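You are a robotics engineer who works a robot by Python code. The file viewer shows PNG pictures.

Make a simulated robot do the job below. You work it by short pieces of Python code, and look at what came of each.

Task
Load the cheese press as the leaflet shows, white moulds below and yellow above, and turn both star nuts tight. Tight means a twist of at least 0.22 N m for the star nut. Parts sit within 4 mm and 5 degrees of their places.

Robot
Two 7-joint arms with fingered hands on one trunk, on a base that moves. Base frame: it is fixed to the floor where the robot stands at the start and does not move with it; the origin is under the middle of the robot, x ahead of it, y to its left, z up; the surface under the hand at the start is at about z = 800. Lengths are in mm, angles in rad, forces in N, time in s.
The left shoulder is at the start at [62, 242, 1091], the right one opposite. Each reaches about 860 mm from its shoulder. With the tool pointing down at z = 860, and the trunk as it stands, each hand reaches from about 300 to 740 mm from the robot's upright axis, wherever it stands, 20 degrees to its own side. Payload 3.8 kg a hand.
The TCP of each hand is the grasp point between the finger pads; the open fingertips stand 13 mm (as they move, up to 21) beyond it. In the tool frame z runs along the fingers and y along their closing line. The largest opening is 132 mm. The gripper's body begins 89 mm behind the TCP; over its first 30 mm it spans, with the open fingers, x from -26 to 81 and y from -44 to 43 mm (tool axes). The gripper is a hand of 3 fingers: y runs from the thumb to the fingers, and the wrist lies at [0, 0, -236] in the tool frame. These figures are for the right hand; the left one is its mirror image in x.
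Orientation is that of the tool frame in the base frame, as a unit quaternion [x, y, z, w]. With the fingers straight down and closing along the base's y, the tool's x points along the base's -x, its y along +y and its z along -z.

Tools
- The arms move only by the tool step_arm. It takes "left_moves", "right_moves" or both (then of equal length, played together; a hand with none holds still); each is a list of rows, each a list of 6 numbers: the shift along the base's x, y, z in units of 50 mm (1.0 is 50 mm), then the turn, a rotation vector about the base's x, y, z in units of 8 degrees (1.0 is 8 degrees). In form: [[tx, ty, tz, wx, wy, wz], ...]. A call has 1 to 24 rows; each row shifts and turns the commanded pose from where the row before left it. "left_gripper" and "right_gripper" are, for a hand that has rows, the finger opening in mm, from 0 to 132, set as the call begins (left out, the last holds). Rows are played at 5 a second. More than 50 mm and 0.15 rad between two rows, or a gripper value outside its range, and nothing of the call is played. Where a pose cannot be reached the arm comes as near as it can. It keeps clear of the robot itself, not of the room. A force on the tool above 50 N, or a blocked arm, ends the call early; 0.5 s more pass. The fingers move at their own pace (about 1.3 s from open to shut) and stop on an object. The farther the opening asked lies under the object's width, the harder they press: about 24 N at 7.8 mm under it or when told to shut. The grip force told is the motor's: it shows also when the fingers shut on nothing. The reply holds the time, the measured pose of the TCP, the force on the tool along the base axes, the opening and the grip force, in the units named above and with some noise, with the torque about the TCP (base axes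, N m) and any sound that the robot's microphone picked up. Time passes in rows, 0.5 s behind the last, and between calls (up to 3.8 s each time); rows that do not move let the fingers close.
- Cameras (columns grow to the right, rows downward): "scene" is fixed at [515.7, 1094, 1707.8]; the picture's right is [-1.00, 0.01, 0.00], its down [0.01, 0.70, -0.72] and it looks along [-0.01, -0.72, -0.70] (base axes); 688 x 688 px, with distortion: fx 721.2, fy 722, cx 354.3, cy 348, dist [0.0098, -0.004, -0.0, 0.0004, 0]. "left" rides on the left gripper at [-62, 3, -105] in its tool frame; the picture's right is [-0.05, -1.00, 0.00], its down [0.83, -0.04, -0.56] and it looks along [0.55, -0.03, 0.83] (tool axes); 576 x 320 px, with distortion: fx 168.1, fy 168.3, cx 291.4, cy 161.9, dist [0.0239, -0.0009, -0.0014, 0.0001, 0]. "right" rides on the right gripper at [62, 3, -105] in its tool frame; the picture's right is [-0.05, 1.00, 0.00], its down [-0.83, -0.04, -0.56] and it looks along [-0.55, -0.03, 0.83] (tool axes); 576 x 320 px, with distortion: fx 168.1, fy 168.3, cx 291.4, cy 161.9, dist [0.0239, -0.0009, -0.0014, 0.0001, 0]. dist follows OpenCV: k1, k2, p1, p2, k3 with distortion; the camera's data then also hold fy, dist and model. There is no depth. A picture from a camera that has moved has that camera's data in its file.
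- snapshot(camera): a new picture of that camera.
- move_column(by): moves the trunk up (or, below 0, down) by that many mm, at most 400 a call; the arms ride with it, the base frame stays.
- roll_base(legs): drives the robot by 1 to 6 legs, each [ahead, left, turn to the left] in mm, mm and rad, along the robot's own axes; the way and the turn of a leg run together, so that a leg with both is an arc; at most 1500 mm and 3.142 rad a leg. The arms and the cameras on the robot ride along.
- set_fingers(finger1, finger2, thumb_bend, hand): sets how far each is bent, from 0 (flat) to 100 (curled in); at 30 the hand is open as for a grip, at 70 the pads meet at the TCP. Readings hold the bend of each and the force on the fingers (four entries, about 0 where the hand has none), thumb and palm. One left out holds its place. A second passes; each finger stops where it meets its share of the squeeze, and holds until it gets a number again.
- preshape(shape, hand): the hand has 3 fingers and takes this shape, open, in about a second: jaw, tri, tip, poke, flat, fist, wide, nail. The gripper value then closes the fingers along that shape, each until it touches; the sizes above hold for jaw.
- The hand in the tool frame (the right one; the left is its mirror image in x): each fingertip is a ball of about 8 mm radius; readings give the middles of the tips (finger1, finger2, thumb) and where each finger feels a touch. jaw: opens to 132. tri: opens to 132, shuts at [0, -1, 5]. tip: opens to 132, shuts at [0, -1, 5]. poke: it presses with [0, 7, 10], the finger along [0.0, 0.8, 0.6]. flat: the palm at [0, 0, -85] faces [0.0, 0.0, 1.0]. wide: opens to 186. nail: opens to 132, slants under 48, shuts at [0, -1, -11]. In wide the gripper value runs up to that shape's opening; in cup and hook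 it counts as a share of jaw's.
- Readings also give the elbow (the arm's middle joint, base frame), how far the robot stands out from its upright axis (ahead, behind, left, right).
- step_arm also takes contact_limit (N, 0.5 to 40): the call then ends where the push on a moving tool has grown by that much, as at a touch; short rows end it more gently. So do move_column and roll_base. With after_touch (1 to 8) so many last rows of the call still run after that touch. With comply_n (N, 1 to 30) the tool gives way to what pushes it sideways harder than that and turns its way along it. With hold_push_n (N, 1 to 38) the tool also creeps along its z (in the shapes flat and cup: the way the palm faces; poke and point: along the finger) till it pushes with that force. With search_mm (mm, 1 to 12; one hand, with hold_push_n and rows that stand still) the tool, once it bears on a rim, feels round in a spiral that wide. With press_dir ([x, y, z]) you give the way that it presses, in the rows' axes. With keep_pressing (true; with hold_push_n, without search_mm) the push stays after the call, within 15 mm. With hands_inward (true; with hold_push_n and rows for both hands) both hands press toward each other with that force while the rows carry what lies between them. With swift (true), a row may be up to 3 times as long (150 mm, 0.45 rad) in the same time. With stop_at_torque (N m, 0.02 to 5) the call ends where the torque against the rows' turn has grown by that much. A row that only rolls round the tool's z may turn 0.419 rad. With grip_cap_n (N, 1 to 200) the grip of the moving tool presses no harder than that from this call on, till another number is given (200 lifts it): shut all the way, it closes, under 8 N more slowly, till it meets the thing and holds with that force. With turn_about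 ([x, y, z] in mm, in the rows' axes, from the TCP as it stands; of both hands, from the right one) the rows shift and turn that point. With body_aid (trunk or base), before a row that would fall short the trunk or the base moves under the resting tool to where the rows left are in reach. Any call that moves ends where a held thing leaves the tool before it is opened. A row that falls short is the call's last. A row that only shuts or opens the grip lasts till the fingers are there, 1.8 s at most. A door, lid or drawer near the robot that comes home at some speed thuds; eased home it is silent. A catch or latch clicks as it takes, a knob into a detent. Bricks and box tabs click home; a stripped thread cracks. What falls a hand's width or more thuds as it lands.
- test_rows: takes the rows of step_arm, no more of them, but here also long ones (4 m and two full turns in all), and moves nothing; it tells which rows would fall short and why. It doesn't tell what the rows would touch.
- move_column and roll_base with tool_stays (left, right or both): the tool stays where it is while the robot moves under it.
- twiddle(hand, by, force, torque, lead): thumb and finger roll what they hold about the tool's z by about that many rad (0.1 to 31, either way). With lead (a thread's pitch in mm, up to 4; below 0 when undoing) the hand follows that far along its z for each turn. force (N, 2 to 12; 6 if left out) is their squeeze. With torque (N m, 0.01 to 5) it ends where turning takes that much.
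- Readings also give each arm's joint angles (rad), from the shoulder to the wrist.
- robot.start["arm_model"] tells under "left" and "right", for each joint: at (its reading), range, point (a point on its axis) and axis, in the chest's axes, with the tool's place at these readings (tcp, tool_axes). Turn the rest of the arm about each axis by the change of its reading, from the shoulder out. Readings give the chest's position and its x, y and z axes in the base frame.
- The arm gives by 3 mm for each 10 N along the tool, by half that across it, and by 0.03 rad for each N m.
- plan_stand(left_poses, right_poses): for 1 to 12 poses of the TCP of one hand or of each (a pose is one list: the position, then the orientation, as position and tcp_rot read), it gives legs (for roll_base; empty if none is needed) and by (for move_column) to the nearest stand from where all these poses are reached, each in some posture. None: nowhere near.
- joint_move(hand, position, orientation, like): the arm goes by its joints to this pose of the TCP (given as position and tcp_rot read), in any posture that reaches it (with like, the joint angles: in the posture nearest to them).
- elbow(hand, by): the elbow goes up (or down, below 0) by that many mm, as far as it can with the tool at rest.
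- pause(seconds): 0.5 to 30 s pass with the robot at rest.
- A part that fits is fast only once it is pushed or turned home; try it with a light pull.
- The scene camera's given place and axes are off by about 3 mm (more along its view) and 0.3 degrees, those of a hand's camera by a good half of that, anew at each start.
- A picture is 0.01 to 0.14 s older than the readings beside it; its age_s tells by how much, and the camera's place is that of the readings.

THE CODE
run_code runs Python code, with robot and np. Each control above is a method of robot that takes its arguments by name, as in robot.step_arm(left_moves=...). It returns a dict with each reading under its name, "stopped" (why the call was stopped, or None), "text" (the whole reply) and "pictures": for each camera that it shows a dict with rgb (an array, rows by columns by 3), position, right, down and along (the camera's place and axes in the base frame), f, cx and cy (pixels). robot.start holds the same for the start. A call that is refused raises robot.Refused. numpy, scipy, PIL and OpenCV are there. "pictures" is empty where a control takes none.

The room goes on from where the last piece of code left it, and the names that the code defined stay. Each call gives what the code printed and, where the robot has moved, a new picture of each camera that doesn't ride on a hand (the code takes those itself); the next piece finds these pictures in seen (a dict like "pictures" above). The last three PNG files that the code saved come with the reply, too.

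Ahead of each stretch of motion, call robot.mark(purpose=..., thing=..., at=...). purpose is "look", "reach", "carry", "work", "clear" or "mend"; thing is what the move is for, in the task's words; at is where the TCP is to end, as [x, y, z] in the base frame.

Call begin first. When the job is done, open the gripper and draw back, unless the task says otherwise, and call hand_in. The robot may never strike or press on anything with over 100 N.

Request:
begin()

```text
The code runs in /workdir/runs/start0.
time: 0.0
left_position: [311.4, 311.8, 1220.1]
left_tcp_rot: [0.0, 1.0, -0.001, 0.0]
left_contact_force: [-0.7, -0.3, 0.5]
left_moment: [0.04, -0.02, 0.03]
left_finger_gap: 132.0
left_grasp_force: 0.0
left_shape: jaw
left_bend: [30.0, 30.0, 30.0]
left_finger forces: [0.0, 0.0, 0.0, 0.1, 0.0, 0.0]
left_fingertips: [[-11.7, 74.6, 5.2], [11.8, 73.4, 5.4], [-0.2, -75.2, 3.4]]
left_joint angles: [0.513, 2.3, 0.641, 1.733, -0.663, 1.986, -0.84]
left_elbow: [102.8, 475.5, 1316.2]
right_position: [372.8, 11.6, 1218.3]
right_tcp_rot: [0.001, 1.0, 0.001, 0.0]
right_contact_force: [-0.1, 0.3, 0.8]
right_moment: [-0.01, 0.0, -0.03]
right_finger_gap: 132.1
right_grasp_force: 0.0
right_shape: jaw
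right_bend: [30.0, 30.0, 30.0]
right_finger forces: [0.0, 0.0, 0.0, 0.0, 0.0, 0.0]
right_fingertips: [[12.0, 74.4, 4.9], [-12.8, 73.9, 4.8], [-0.3, -75.1, 4.0]]
right_joint angles: [2.552, 0.696, -1.068, 1.424, 2.171, -2.011, -0.044]
right_elbow: [336.7, -248.9, 1313.9]
trunk travel left (down, up): [-400.0, 82.0]
robot x, y, heading: [-2.9, 0.8, 0.001]
stands out: [428.0, 280.0, 552.0, 320.0]
chest position: [33.6, -0.7, 1101.7]
chest axes: [[0.9148, 0.0, -0.4039], [0.0, 1.0, 0.0], [0.4039, 0.0, 0.9148]]
at 0 s; pictures: scene
```

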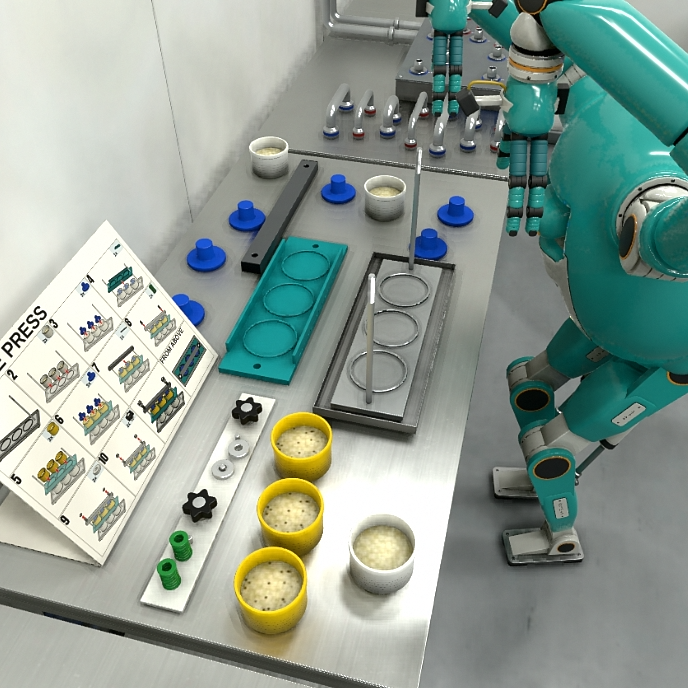

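```python
import numpy as np, cv2
from PIL import Image
print(robot.start.keys())
print({k:v for k,v in robot.start.items() if k not in('pictures','text')})
P={}
for c in ['scene','left','right']:
    r=robot.snapshot(camera=c)
    P[c]=r['pictures'][c]
    print({k:v for k,v in P[c].items() if k!='rgb'})
def save(a,name,s=1):
    im=Image.fromarray(np.asarray(a).astype(np.uint8))
    if s!=1: im=im.resize((int(im.width*s),int(im.height*s)),Image.LANCZOS)
    im.save(name)
save(P['left']['rgb'],'l.png',2); save(P['right']['rgb'],'r.png',2); save(P['scene']['rgb'][210:580,0:230],'leaf.png',4)
```

```text
dict_keys(['stopped', 'text', 'time', 'left_position', 'left_tcp_rot', 'left_contact_force', 'left_moment', 'left_finger_gap', 'left_grasp_force', 'left_shape', 'left_bend', 'left_finger forces', 'left_fingertips', 'left_joint angles', 'left_elbow', 'right_position', 'right_tcp_rot', 'right_contact_force', 'right_moment', 'right_finger_gap', 'right_grasp_force', 'right_shape', 'right_bend', 'right_finger forces', 'right_fingertips', 'right_joint angles', 'right_elbow', 'trunk travel left (down, up)', 'robot x, y, heading', 'stands out', 'chest position', 'chest axes', 'pictures', 'arm_model'])
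{'stopped': None, 'time': 0.0, 'left_position': [311.4, 311.8, 1220.1], 'left_tcp_rot': [0.0, 1.0, -0.001, 0.0], 'left_contact_force': [-0.7, -0.3, 0.5], 'left_moment': [0.04, -0.02, 0.03], 'left_finger_gap': 132.0, 'left_grasp_force': 0.0, 'left_shape': 'jaw', 'left_bend': [30.0, 30.0, 30.0], 'left_finger forces': [0.0, 0.0, 0.0, 0.1, 0.0, 0.0], 'left_fingertips': [[-11.7, 74.6, 5.2], [11.8, 73.4, 5.4], [-0.2, -75.2, 3.4]], 'left_joint angles': [0.513, 2.3, 0.641, 1.733, -0.663, 1.986, -0.84], 'left_elbow': [102.8, 475.5, 1316.2], 'right_position': [372.8, 11.6, 1218.3], 'right_tcp_rot': [0.001, 1.0, 0.001, 0.0], 'right_contact_force': [-0.1, 0.3, 0.8], 'right_moment': [-0.01, 0.0, -0.03], 'right_finger_gap': 132.1, 'right_grasp_force': 0.0, 'right_shape': 'jaw', 'right_bend': [30.0, 30.0, 30.0], 'right_finger forces': [0.0, 0.0, 0.0, 0.0, 0.0, 0.0], 'right_fingertips': [[12.0, 74.4, 4.9], [-12.8, 73.9, 4.8], [-0.3, -75.1, 4.0]], 'right_joint angles': [2.552, 0.696, -1.068, 1.424, 2.171, -2.011, -0.044], 'right_elbow': [336.7, -248.9, 1313.9], 'trunk travel left (down, up)': [-400.0, 82.0], 'robot x, y, heading': [-2.9, 0.8, 0.001], 'stands out': [428.0, 280.0, 552.0, 320.0], 'chest position': [33.6, -0.7, 1101.7], 'chest axes': [[0.9148, 0.0, -0.4039], [0.0, 1.0, 0.0], [0.4039, 0.0, 0.9148]], 'arm_model': {'left': {'at': [0.51295, 2.30069, 0.64019, 1.73346, -0.6634, 1.98688, -0.83968], 'range': [[-1.15192, 2.96706], [-0.40143, 2.56563], [-2.56563, 2.56563], [0.03491, 2.51327], [-2.86234, 2.86234], [-2.00713, 2.00713], [-3.00197, 3.00197]], 'point': [[20.0, 173.9, 0.0], [30.0, 242.1, 2.5], [10.2, 315.7, 62.0], [-23.1, 472.9, 223.3], [16.7, 434.6, 306.3], [109.8, 311.0, 436.7], [132.0, 311.0, 386.4]], 'axis': [[0.0, -0.9553, -0.2955], [0.8713, -0.145, 0.4688], [0.2046, -0.7611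, -0.6156], [0.8782, 0.4204, -0.228], [-0.4597, 0.6107, -0.6448], [0.6107, 0.7445, 0.2697], [-0.404, 0.0, 0.9148]], 'slides': [False, False, False, False, False, False, False], 'tcp': [205.2, 311.0, 220.5], 'tool_axes': [[-0.9148, -0.0001, -0.404], [-0.0001, 1.0, 0.0], [0.404, 0.0, -0.9148]]}, 'right': {'at': [2.55185, 0.69604, -1.06762, 1.42419, 2.17032, -2.0101, -0.04276], 'range': [[-1.15192, 2.96706], [-0.40143, 2.56563], [-2.56563, 2.56563], [0.03491, 2.51327], [-2.86234, 2.86234], [-2.00713, 2.00713], [-3.00197, 3.00197]], 'point': [[20.0, -173.9, 0.0], [31.3, -231.9, 35.7], [81.0, -245.6, 117.6], [190.5, -250.0, 317.0], [193.5, -172.1, 379.3], [166.1, 10.7, 461.5], [188.3, 10.8, 411.1]], 'axis': [[0.0, -0.9553, 0.2955], [0.8311, -0.1644, -0.5313], [0.5131, -0.1419, 0.8465], [-0.8315, -0.3266, 0.4493], [-0.1355, 0.9037, 0.4062], [0.914, -0.0443, 0.4033], [0.4038, 0.0012, -0.9149]], 'slides': [False, False, False, False, False, False, False], 'tcp': [261.5, 11.0, 245.2], 'tool_axes': [[-0.9149, 0.0015, -0.4038], [0.0009, 1.0, 0.0017], [0.4038, 0.0012, -0.9149]]}}}
{'position': array([ 515.7, 1094. , 1707.8]), 'right': array([-1.    ,  0.0074,  0.    ]), 'down': array([ 0.0052,  0.6965, -0.7175]), 'along': array([-0.0053, -0.7175, -0.6965]), 'f': 721.2, 'cx': 354.3, 'cy': 348.0, 'fy': 722.0, 'dist': array([ 0.0098, -0.004 , -0.    ,  0.0004,  0.    ]), 'model': 'radial', 'age_s': 0.093}
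{'position': array([ 371.4,  313.4, 1325. ]), 'right': array([ 5.230e-02, -9.986e-01, -6.000e-04]), 'down': array([-0.8307, -0.0438,  0.555 ]), 'along': array([-0.5542, -0.0285, -0.8318]), 'f': 168.1, 'cx': 291.4, 'cy': 161.9, 'fy': 168.3, 'dist': array([ 0.0239, -0.0009, -0.0014,  0.0001,  0.    ]), 'model': 'radial', 'age_s': 0.095}
{'position': array([ 310.4,   15.2, 1321.7]), 'right': array([5.600e-02, 9.985e-01, 5.000e-04]), 'down': array([ 0.831 , -0.0469,  0.5542]), 'along': array([ 0.5534, -0.0306, -0.8323]), 'f': 168.1, 'cx': 291.4, 'cy': 161.9, 'fy': 168.3, 'dist': array([ 0.0239, -0.0009, -0.0014,  0.0001,  0.    ]), 'model': 'radial', 'age_s': 0.117}
at 0 s; pictures: l.png, r.png, leaf.png
```

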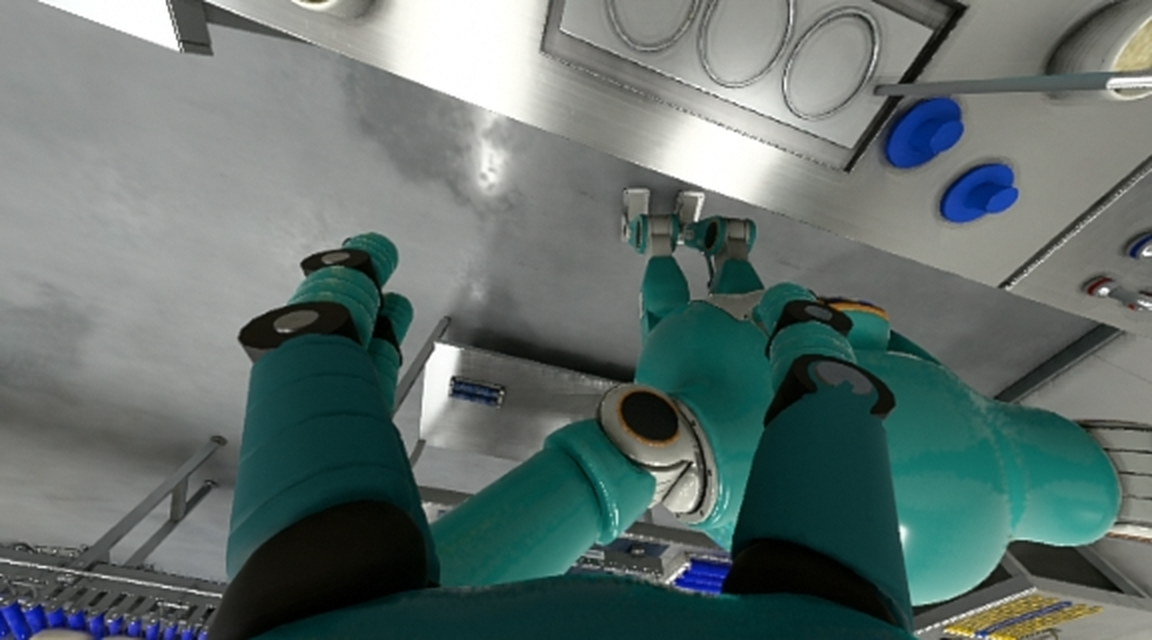

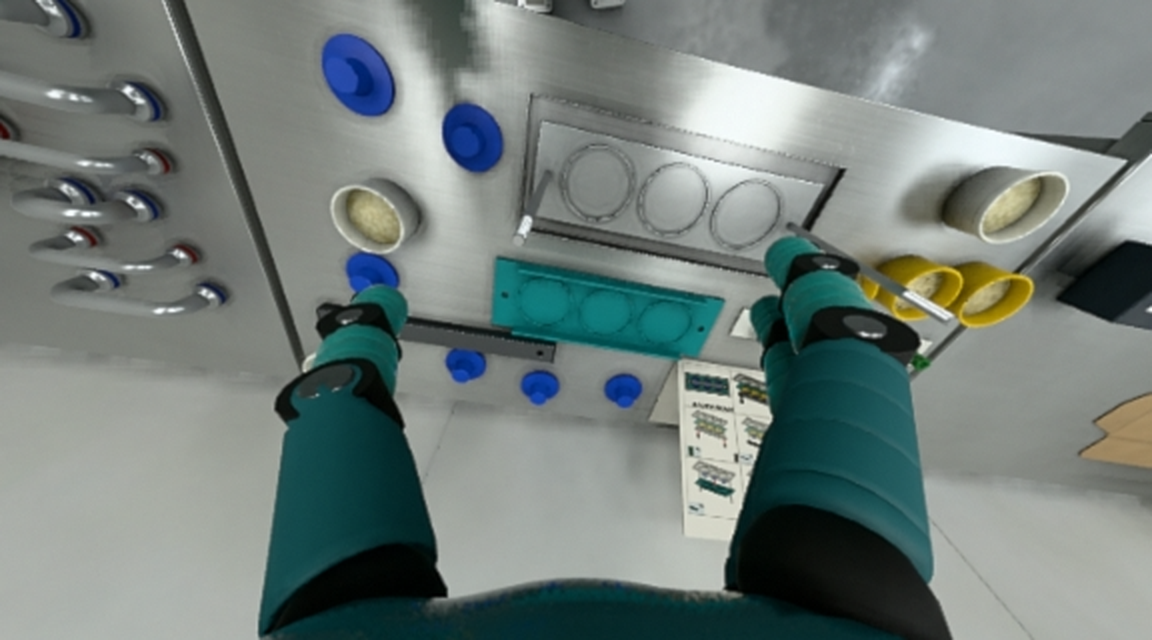

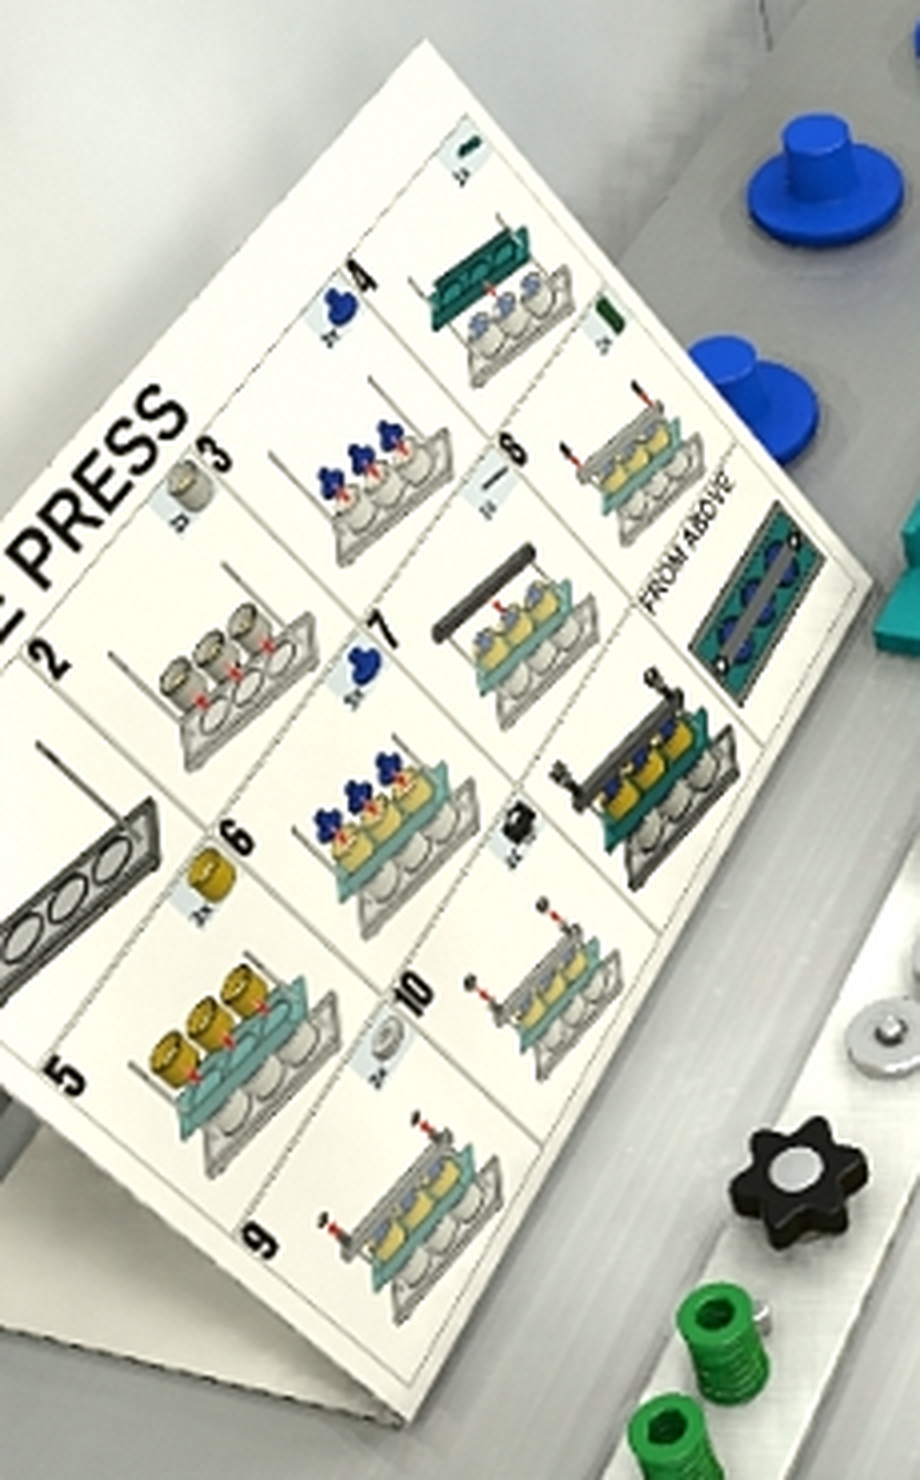

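```python
def snap(c,n=1):
    acc=None
    for i in range(n):
        p=robot.snapshot(camera=c)['pictures'][c]
        a=p['rgb'].astype(np.float32)
        acc=a if acc is None else acc+a
    p=dict(p); p['rgb']=(acc/n).round().astype(np.uint8)
    return p
def K(p): return np.array([[p['f'],0,p['cx']],[0,p.get('fy',p['f']),p['cy']],[0,0,1.]])
def Rc(p):
    R=np.array([p['right'],p['down'],p['along']],float)
    U,_,V=np.linalg.svd(R); return U@V
def proj(p,X):
    X=np.atleast_2d(np.array(X,float)); c=(X-p['position'])@Rc(p).T
    uv,_=cv2.projectPoints(c.reshape(-1,1,3),np.zeros(3),np.zeros(3),K(p),np.array(p['dist'],float))
    return uv.reshape(-1,2)
def ray(p,uv):
    uv=np.atleast_2d(np.array(uv,float))
    n=cv2.undistortPointsIter(uv.reshape(-1,1,2),K(p),np.array(p['dist'],float),None,None,(3,100,1e-9)).reshape(-1,2)
    d=np.c_[n,np.ones(len(n))]@Rc(p); return d/np.linalg.norm(d,axis=1)[:,None]
def onz(p,uv,z):
    d=ray(p,uv); t=(z-p['position'][2])/d[:,2]; return p['position']+d*t[:,None]
def tri(obs):
    A=np.zeros((3,3));b=np.zeros(3);L=[]
    for p,uv in obs:
        d=ray(p,uv)[0];M=np.eye(3)-np.outer(d,d);A+=M;b+=M@p['position'];L.append((M,p['position']))
    X=np.linalg.solve(A,b); return X,[float(np.linalg.norm(M@(X-o))) for M,o in L]
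from PIL import ImageDraw
def crop(p,x0,y0,x1,y1,s,name,pts=None,grid=10,gamma=1,lines=None):
    a=p['rgb'][y0:y1,x0:x1].astype(np.float32)
    if gamma!=1: a=255*(a/255)**gamma
    im=Image.fromarray(a.astype(np.uint8)).resize(((x1-x0)*s,(y1-y0)*s),Image.BICUBIC)
    d=ImageDraw.Draw(im)
    if grid:
        for x in range((x0//grid+1)*grid,x1,grid):
            X=(x-x0+.5)*s; d.line([X,0,X,6],fill=(255,0,0)); d.text((X-8,7),str(x),fill=(255,0,0))
        for y in range((y0//grid+1)*grid,y1,grid):
            Y=(y-y0+.5)*s; d.line([0,Y,6,Y],fill=(255,0,0)); d.text((8,Y-5),str(y),fill=(255,0,0))
    if pts is not None:
        for u,v in pts:
            X=(u-x0+.5)*s;Y=(v-y0+.5)*s; d.ellipse([X-1.5,Y-1.5,X+1.5,Y+1.5],fill=(255,0,255))
    if lines is not None:
        for L in lines:
            d.line([((u-x0+.5)*s,(v-y0+.5)*s) for u,v in L],fill=(255,0,255),width=1)
    im.save(name)
S0=snap('scene',6); R0=snap('right',6); L0=snap('left',6)
print(robot.snapshot(camera='scene')['time'])
src=np.float32([[106,220],[218,358],[101,565],[-75,417]])
H=cv2.getPerspectiveTransform(src,np.float32([[1300,0],[1300,1000],[0,1000],[0,0]]))
save(cv2.warpPerspective(S0['rgb'],H,(1320,1020),flags=cv2.INTER_CUBIC),'leaf.png')
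crop(S0,200,130,480,450,4,'a.png',grid=20)
crop(S0,130,380,430,650,4,'b.png',grid=20)
```

```text
Traceback (most recent call last):
  File "code2", line 48, in <module>
    print(robot.snapshot(camera='scene')['time'])
          ~~~~~~~~~~~~~~~~~~~~~~~~~~~~~~^^^^^^^^
KeyError: 'time'
at 0 s; pictures: none, as the robot has not moved
```

```python
src=np.float32([[106,220],[218,358],[101,565],[-75,417]])
H=cv2.getPerspectiveTransform(src,np.float32([[1300,0],[1300,1000],[0,1000],[0,0]]))
save(cv2.warpPerspective(S0['rgb'],H,(1320,1020),flags=cv2.INTER_CUBIC),'leaf.png')
crop(S0,200,130,480,450,4,'a.png',grid=20)
crop(S0,130,380,430,650,4,'b.png',grid=20)
```

```text
at 0 s; pictures: leaf.png, a.png, b.png
```

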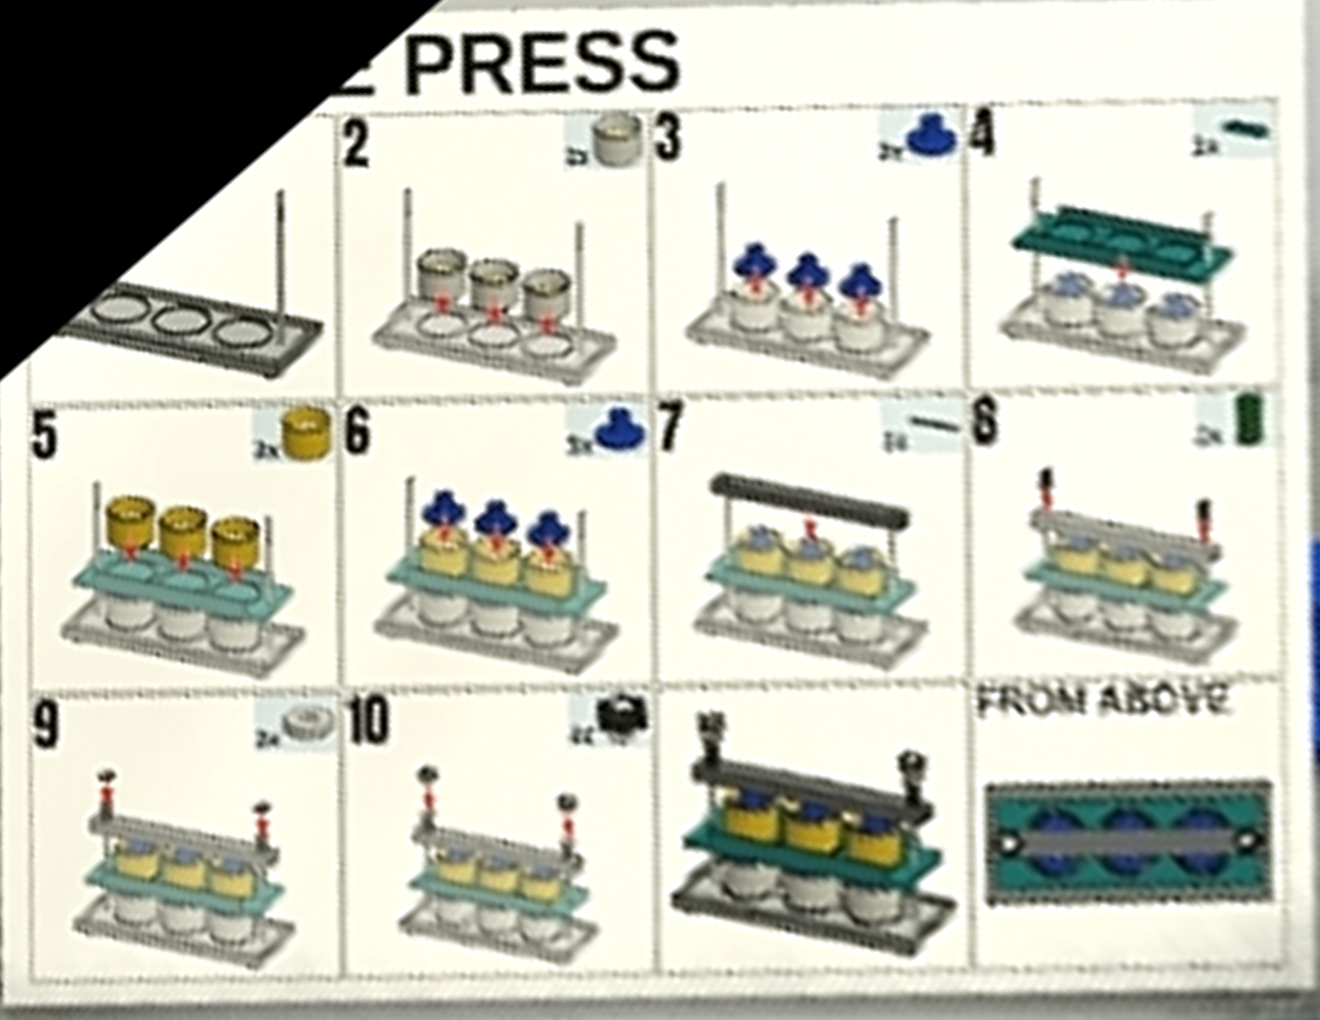

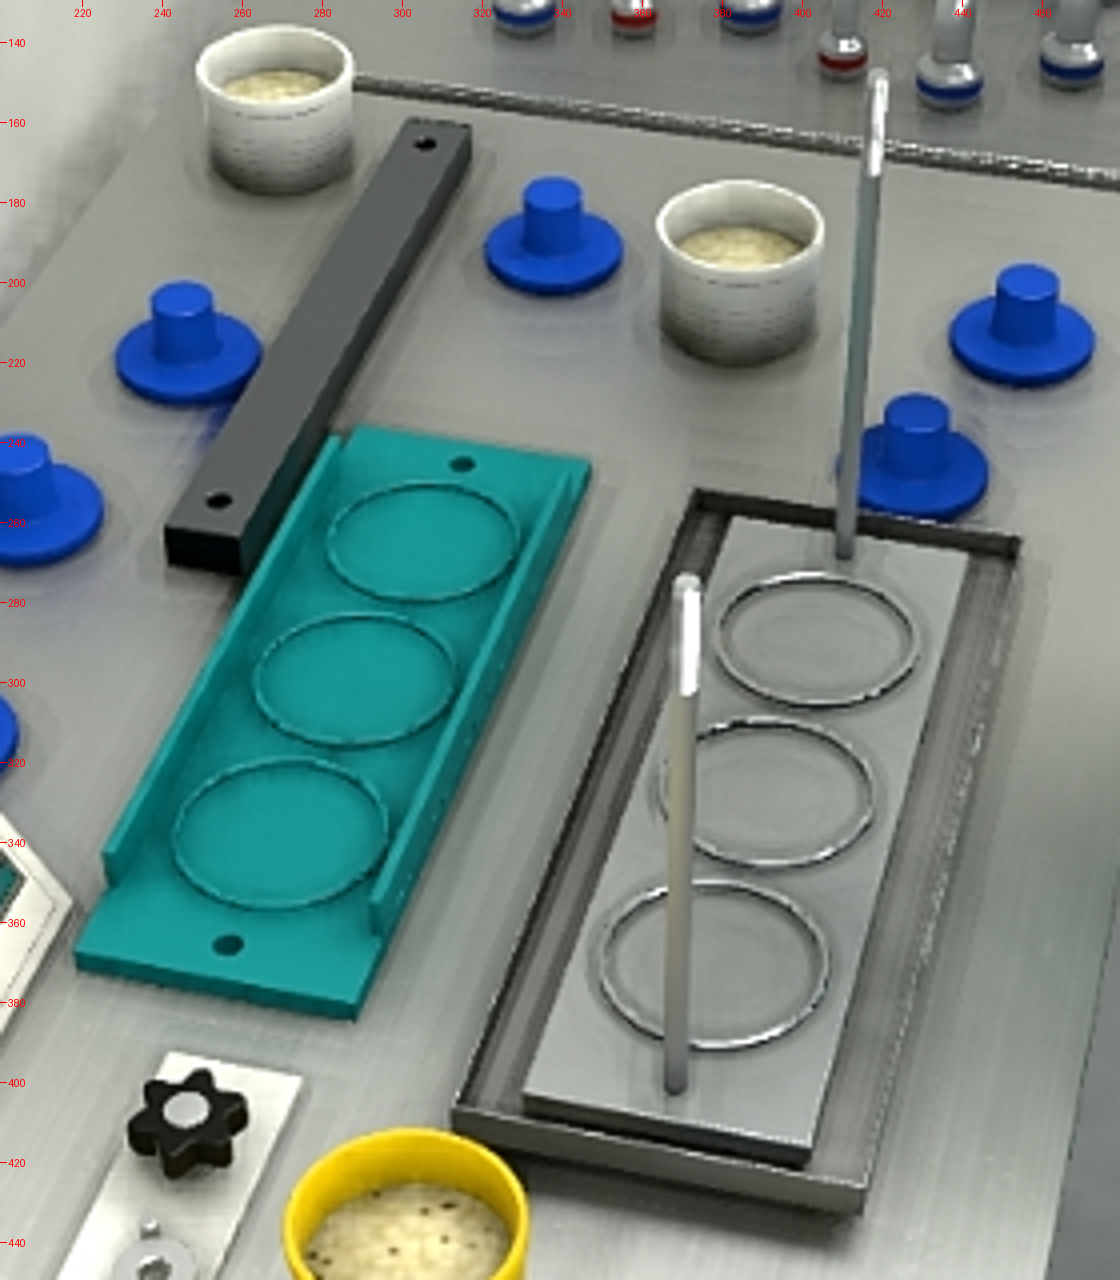

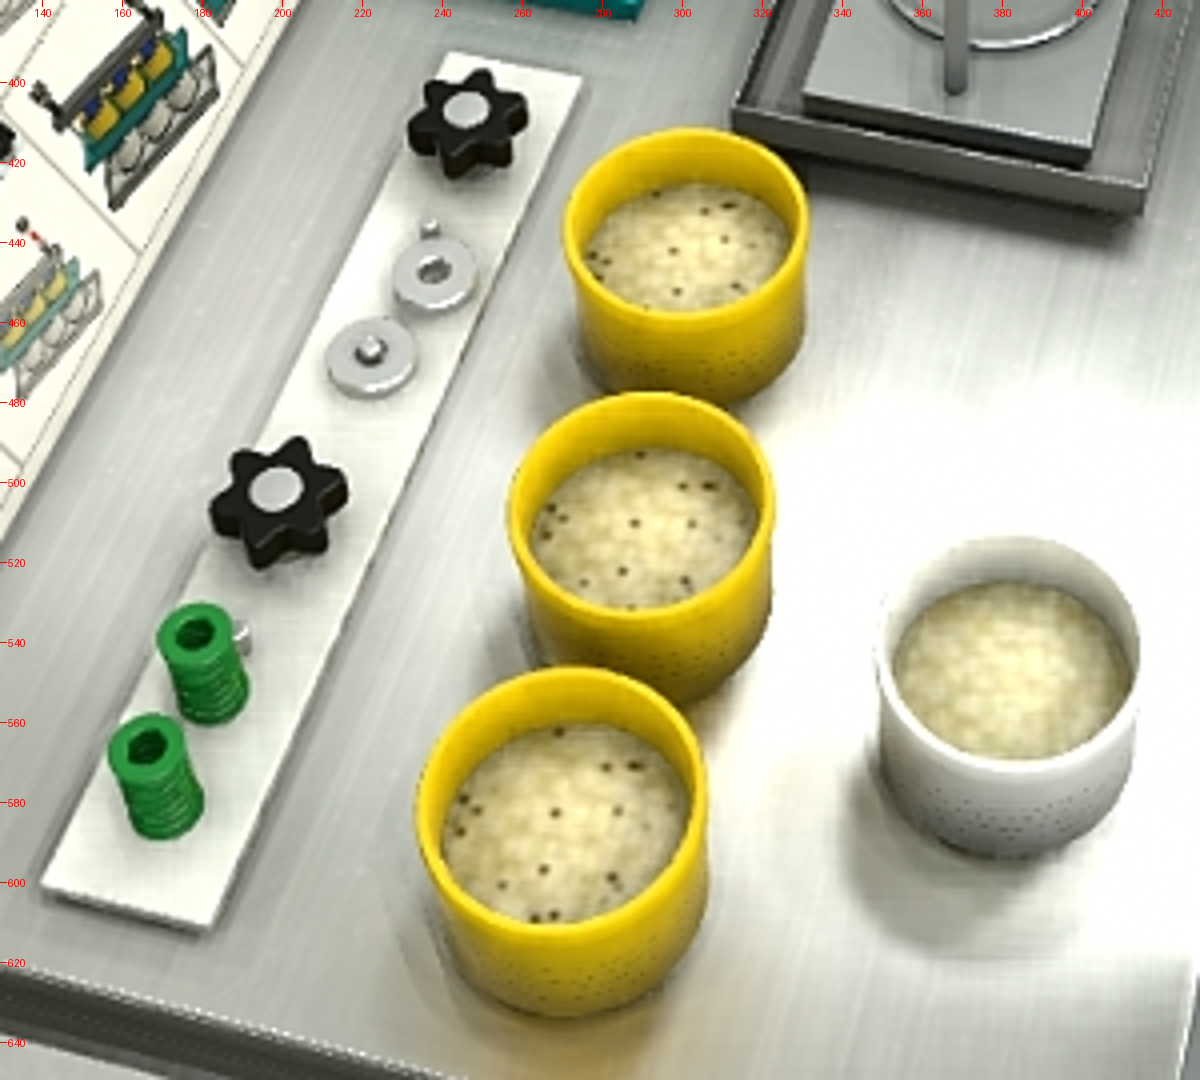

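```python
crop(R0,150,10,370,215,6,'a.png',grid=10)
crop(R0,340,60,540,200,6,'b.png',grid=10)
crop(L0,260,0,576,130,4,'c.png',grid=20)
```

```text
at 0 s; pictures: a.png, b.png, c.png
```

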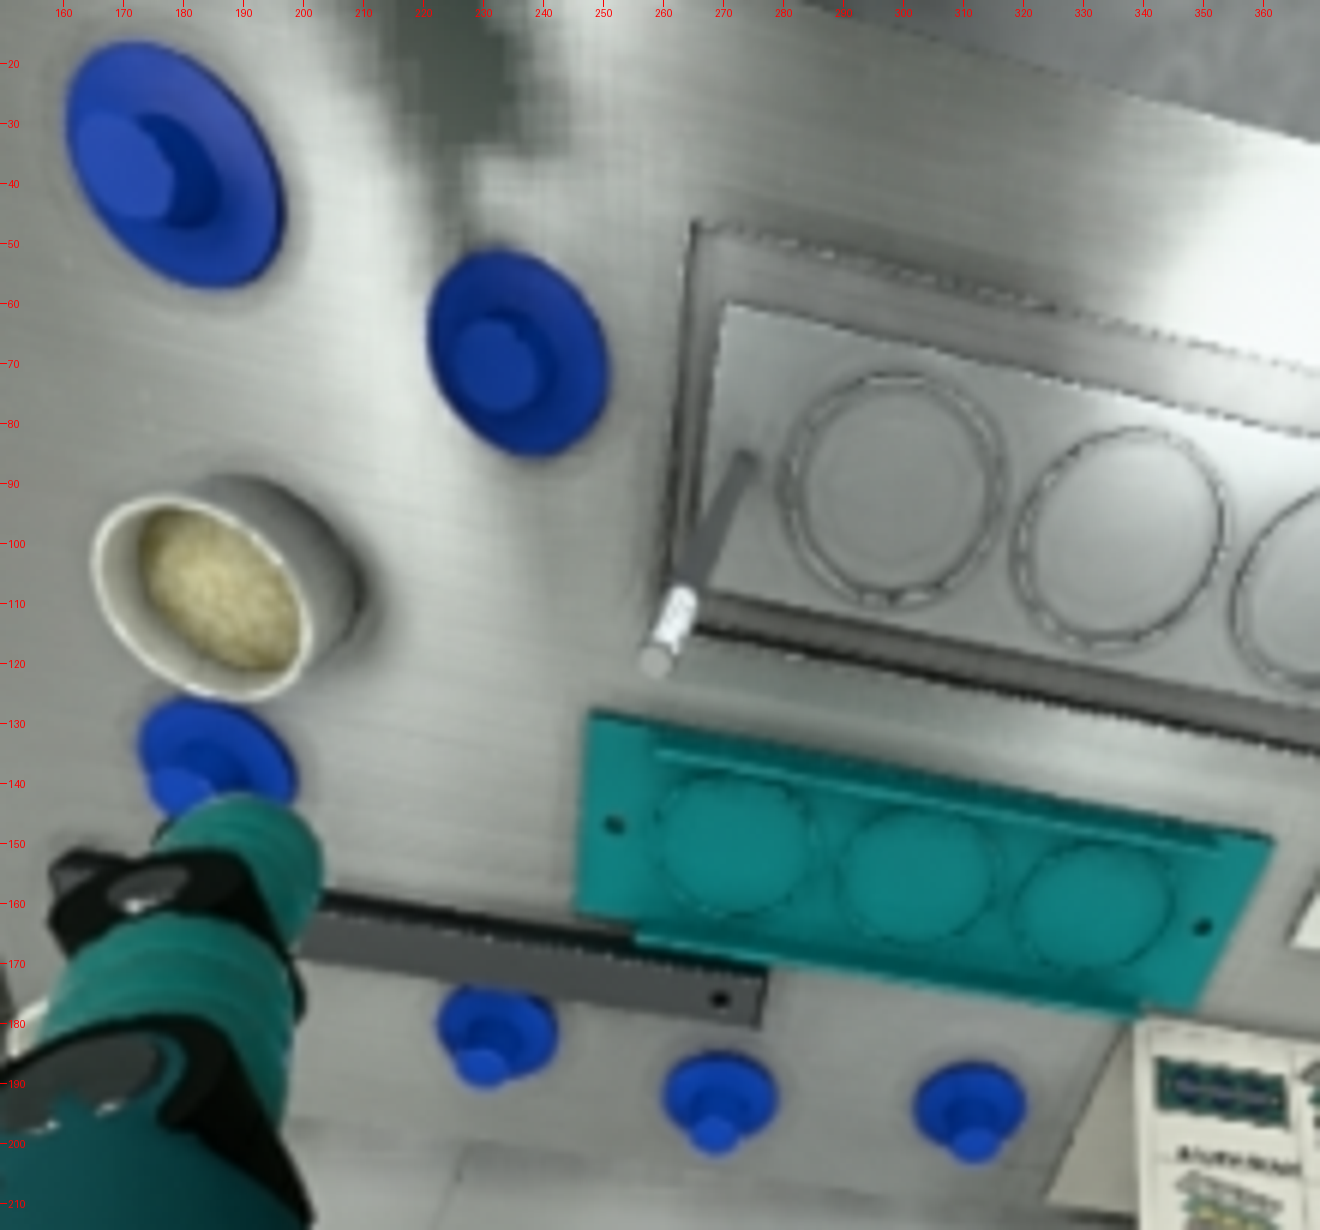

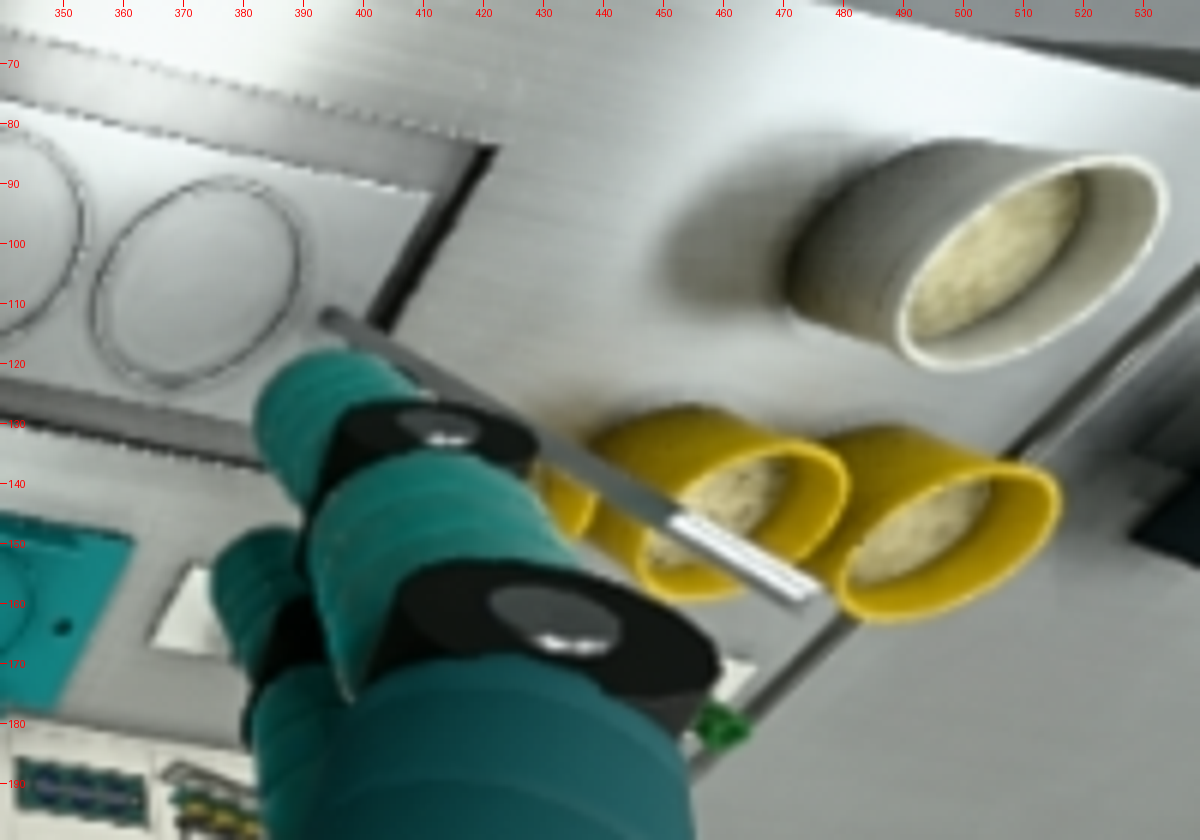

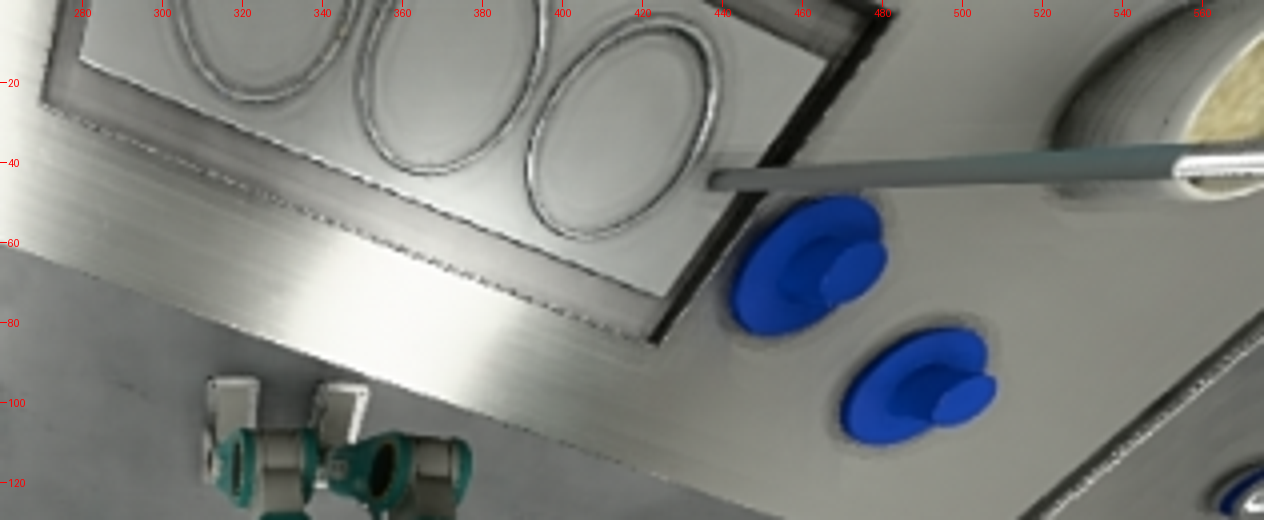

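```python
def U(x0,y0,s): return lambda X,Y:(x0+X/s-.5,y0+Y/s-.5)
sa=U(200,130,4); sb=U(130,380,4); ra=U(150,10,6); rb=U(340,60,6); lc=U(260,0,4)
F={
'rodR_base':[(S0,sa(845,554)),(R0,ra(746,461)),(L0,lc(718,180))],
'rodR_top':[(S0,sa(879,75)),(R0,ra(655,662))],
'rodL_base':[(S0,sa(676,1086)),(R0,rb(330,318))],
'rodL_top':[(S0,sa(688,582)),(R0,rb(808,592))],
'base_c1':[(S0,sa(970,553)),(R0,ra(725,303)),(L0,lc(660,296))],
'base_c2':[(S0,sa(810,1147)),(R0,rb(437,195)),(L0,lc(80,59))],
'tray_c1':[(S0,sa(1021,538)),(R0,ra(694,221)),(L0,lc(657,345))],
'tray_c2':[(S0,sa(866,1190)),(R0,rb(497,146)),(L0,lc(42,104))],
'ring1':[(S0,sa(817,640)),(R0,ra(894,489)),(L0,lc(621,130))],
'ring2':[(S0,sa(768,793)),(R0,ra(1120,538))],
'ring3':[(S0,sa(714,964)),(R0,rb(197,283))],
'plate_hR':[(S0,sa(462,464)),(R0,ra(614,824))],
'plate_hL':[(S0,sa(228,945)),(R0,ra(1203,927))],
'plate_c':[(S0,sa(591,461)),(R0,ra(590,711))],
'plate_c2':[(S0,sa(357,1004)),(R0,ra(1274,840))],
'beam_hL':[(S0,sa(219,500)),(R0,ra(720,999))],
'folA':[(S0,sa(1028,278)),(R0,ra(126,165)),(L0,lc(964,400))],
'folB':[(S0,sa(917,408)),(R0,ra(498,366)),(L0,lc(853,273))],
'folD':[(S0,sa(182,295)),(R0,ra(483,1067))],
'folE':[(S0,sa(20,450)),(R0,ra(714,1134))],
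'wh2':[(S0,sa(740,226)),(R0,ra(204,596))],
'wh1':[(S0,sb(1008,653)),(R0,rb(1033,263))],
'y3':[(S0,sb(562,800)),(R0,rb(948,541))],
'y2':[(S0,sb(641,505)),(R0,rb(743,520))],
}
T={}
for k,o in F.items():
    X,e=tri(o);T[k]=X;print(k,X.round(1),np.round(e,1))
for a,b in [('rodR_base','rodL_base'),('rodR_top','rodL_top'),('plate_hR','plate_hL'),('ring1','ring3')]:
    d=T[b]-T[a];print(a,np.linalg.norm(d),np.degrees(np.arctan2(d[1],d[0])))
```

```text
rodR_base [393.4 -37.2 827.8] [2.6 2.  0.6]
rodR_top [ 393.6  -37.  1087.1] [2.1 2.1]
rodL_base [485.4 309.5 824.9] [1.4 1.4]
rodL_top [ 483.1  307.  1082.7] [3.3 3.3]
base_c1 [332.4 -37.9 826.2] [2.3 1.4 2.4]
base_c2 [431.7 342.5 824.2] [2.3 1.6 1.1]
tray_c1 [305.  -47.  829.2] [3.1 1.9 1.6]
tray_c2 [411.7 363.5 822.6] [1.4 1.1 1.9]
ring1 [411.4  29.4 826.9] [2.5 4.4 2.6]
ring2 [438.3 134.6 825.6] [3.3 3.3]
ring3 [466.  241.  824.8] [3.3 3.3]
plate_hR [ 586.  -138.7  807.5] [3.7 3.7]
plate_hL [677.5 211.7 807.2] [2.9 2.9]
plate_c [ 517.4 -138.5  809. ] [4.7 4.7]
plate_c2 [619.2 245.3 805.1] [3. 3.]
beam_hL [708.  -91.6 819.7] [3.6 3.6]
folA [ 280.1 -254.   845.6] [4.1 3.1 2.3]
folB [ 350.3 -133.1  845.5] [4.1 2.8 2.1]
folD [ 739.9 -246.5  839.9] [4.8 4.8]
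folE [ 808.2 -106.8  839.3] [4.2 4.2]
wh2 [ 435.  -287.3  857.7] [4.9 4.9]
wh1 [473.1 586.9 854.4] [2.8 2.8]
y3 [616.9 638.7 853.7] [3.3 3.3]
y2 [597.5 529.7 854.7] [3.7 3.7]
rodR_base 358.68051426569053 75.13562309264665
rodR_top 355.5189710469674 75.42279526882317
plate_hR 362.2208166778924 75.3663373510369
ring1 218.5473917104675 75.55337836263226
at 0 s; pictures: none, as the robot has not moved
```

```python
for i in range(3):
    r=robot.snapshot(camera='right'); p=r['pictures']['right']; print(r.keys(),p['position'],p['along'],p['age_s'])
print(r['text'])
print('edge',onz(S0,[(508,181),(419,680),(290,151),(0,597),(218,176)],800).round(0))
crop(S0,215,390,285,490,12,'a.png',grid=10,gamma=0.8)
crop(S0,140,480,230,615,9,'b.png',grid=10,gamma=0.8)
crop(S0,160,130,330,335,6,'c.png',grid=10)
```

```text
dict_keys(['stopped', 'text', 'taken', 'pictures']) [ 310.4   15.2 1321.7] [ 0.5534 -0.0306 -0.8323] 0.117
dict_keys(['stopped', 'text', 'taken', 'pictures']) [ 310.4   15.2 1321.7] [ 0.5534 -0.0306 -0.8323] 0.117
dict_keys(['stopped', 'text', 'taken', 'pictures']) [ 310.4   15.2 1321.7] [ 0.5534 -0.0306 -0.8323] 0.117
taken
edge [[ 141. -406.  800.]
 [ 434.  742.  800.]
 [ 665. -552.  800.]
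 [ 984.  631.  800.]
 [ 831. -434.  800.]]
at 0 s; pictures: a.png, b.png, c.png
```

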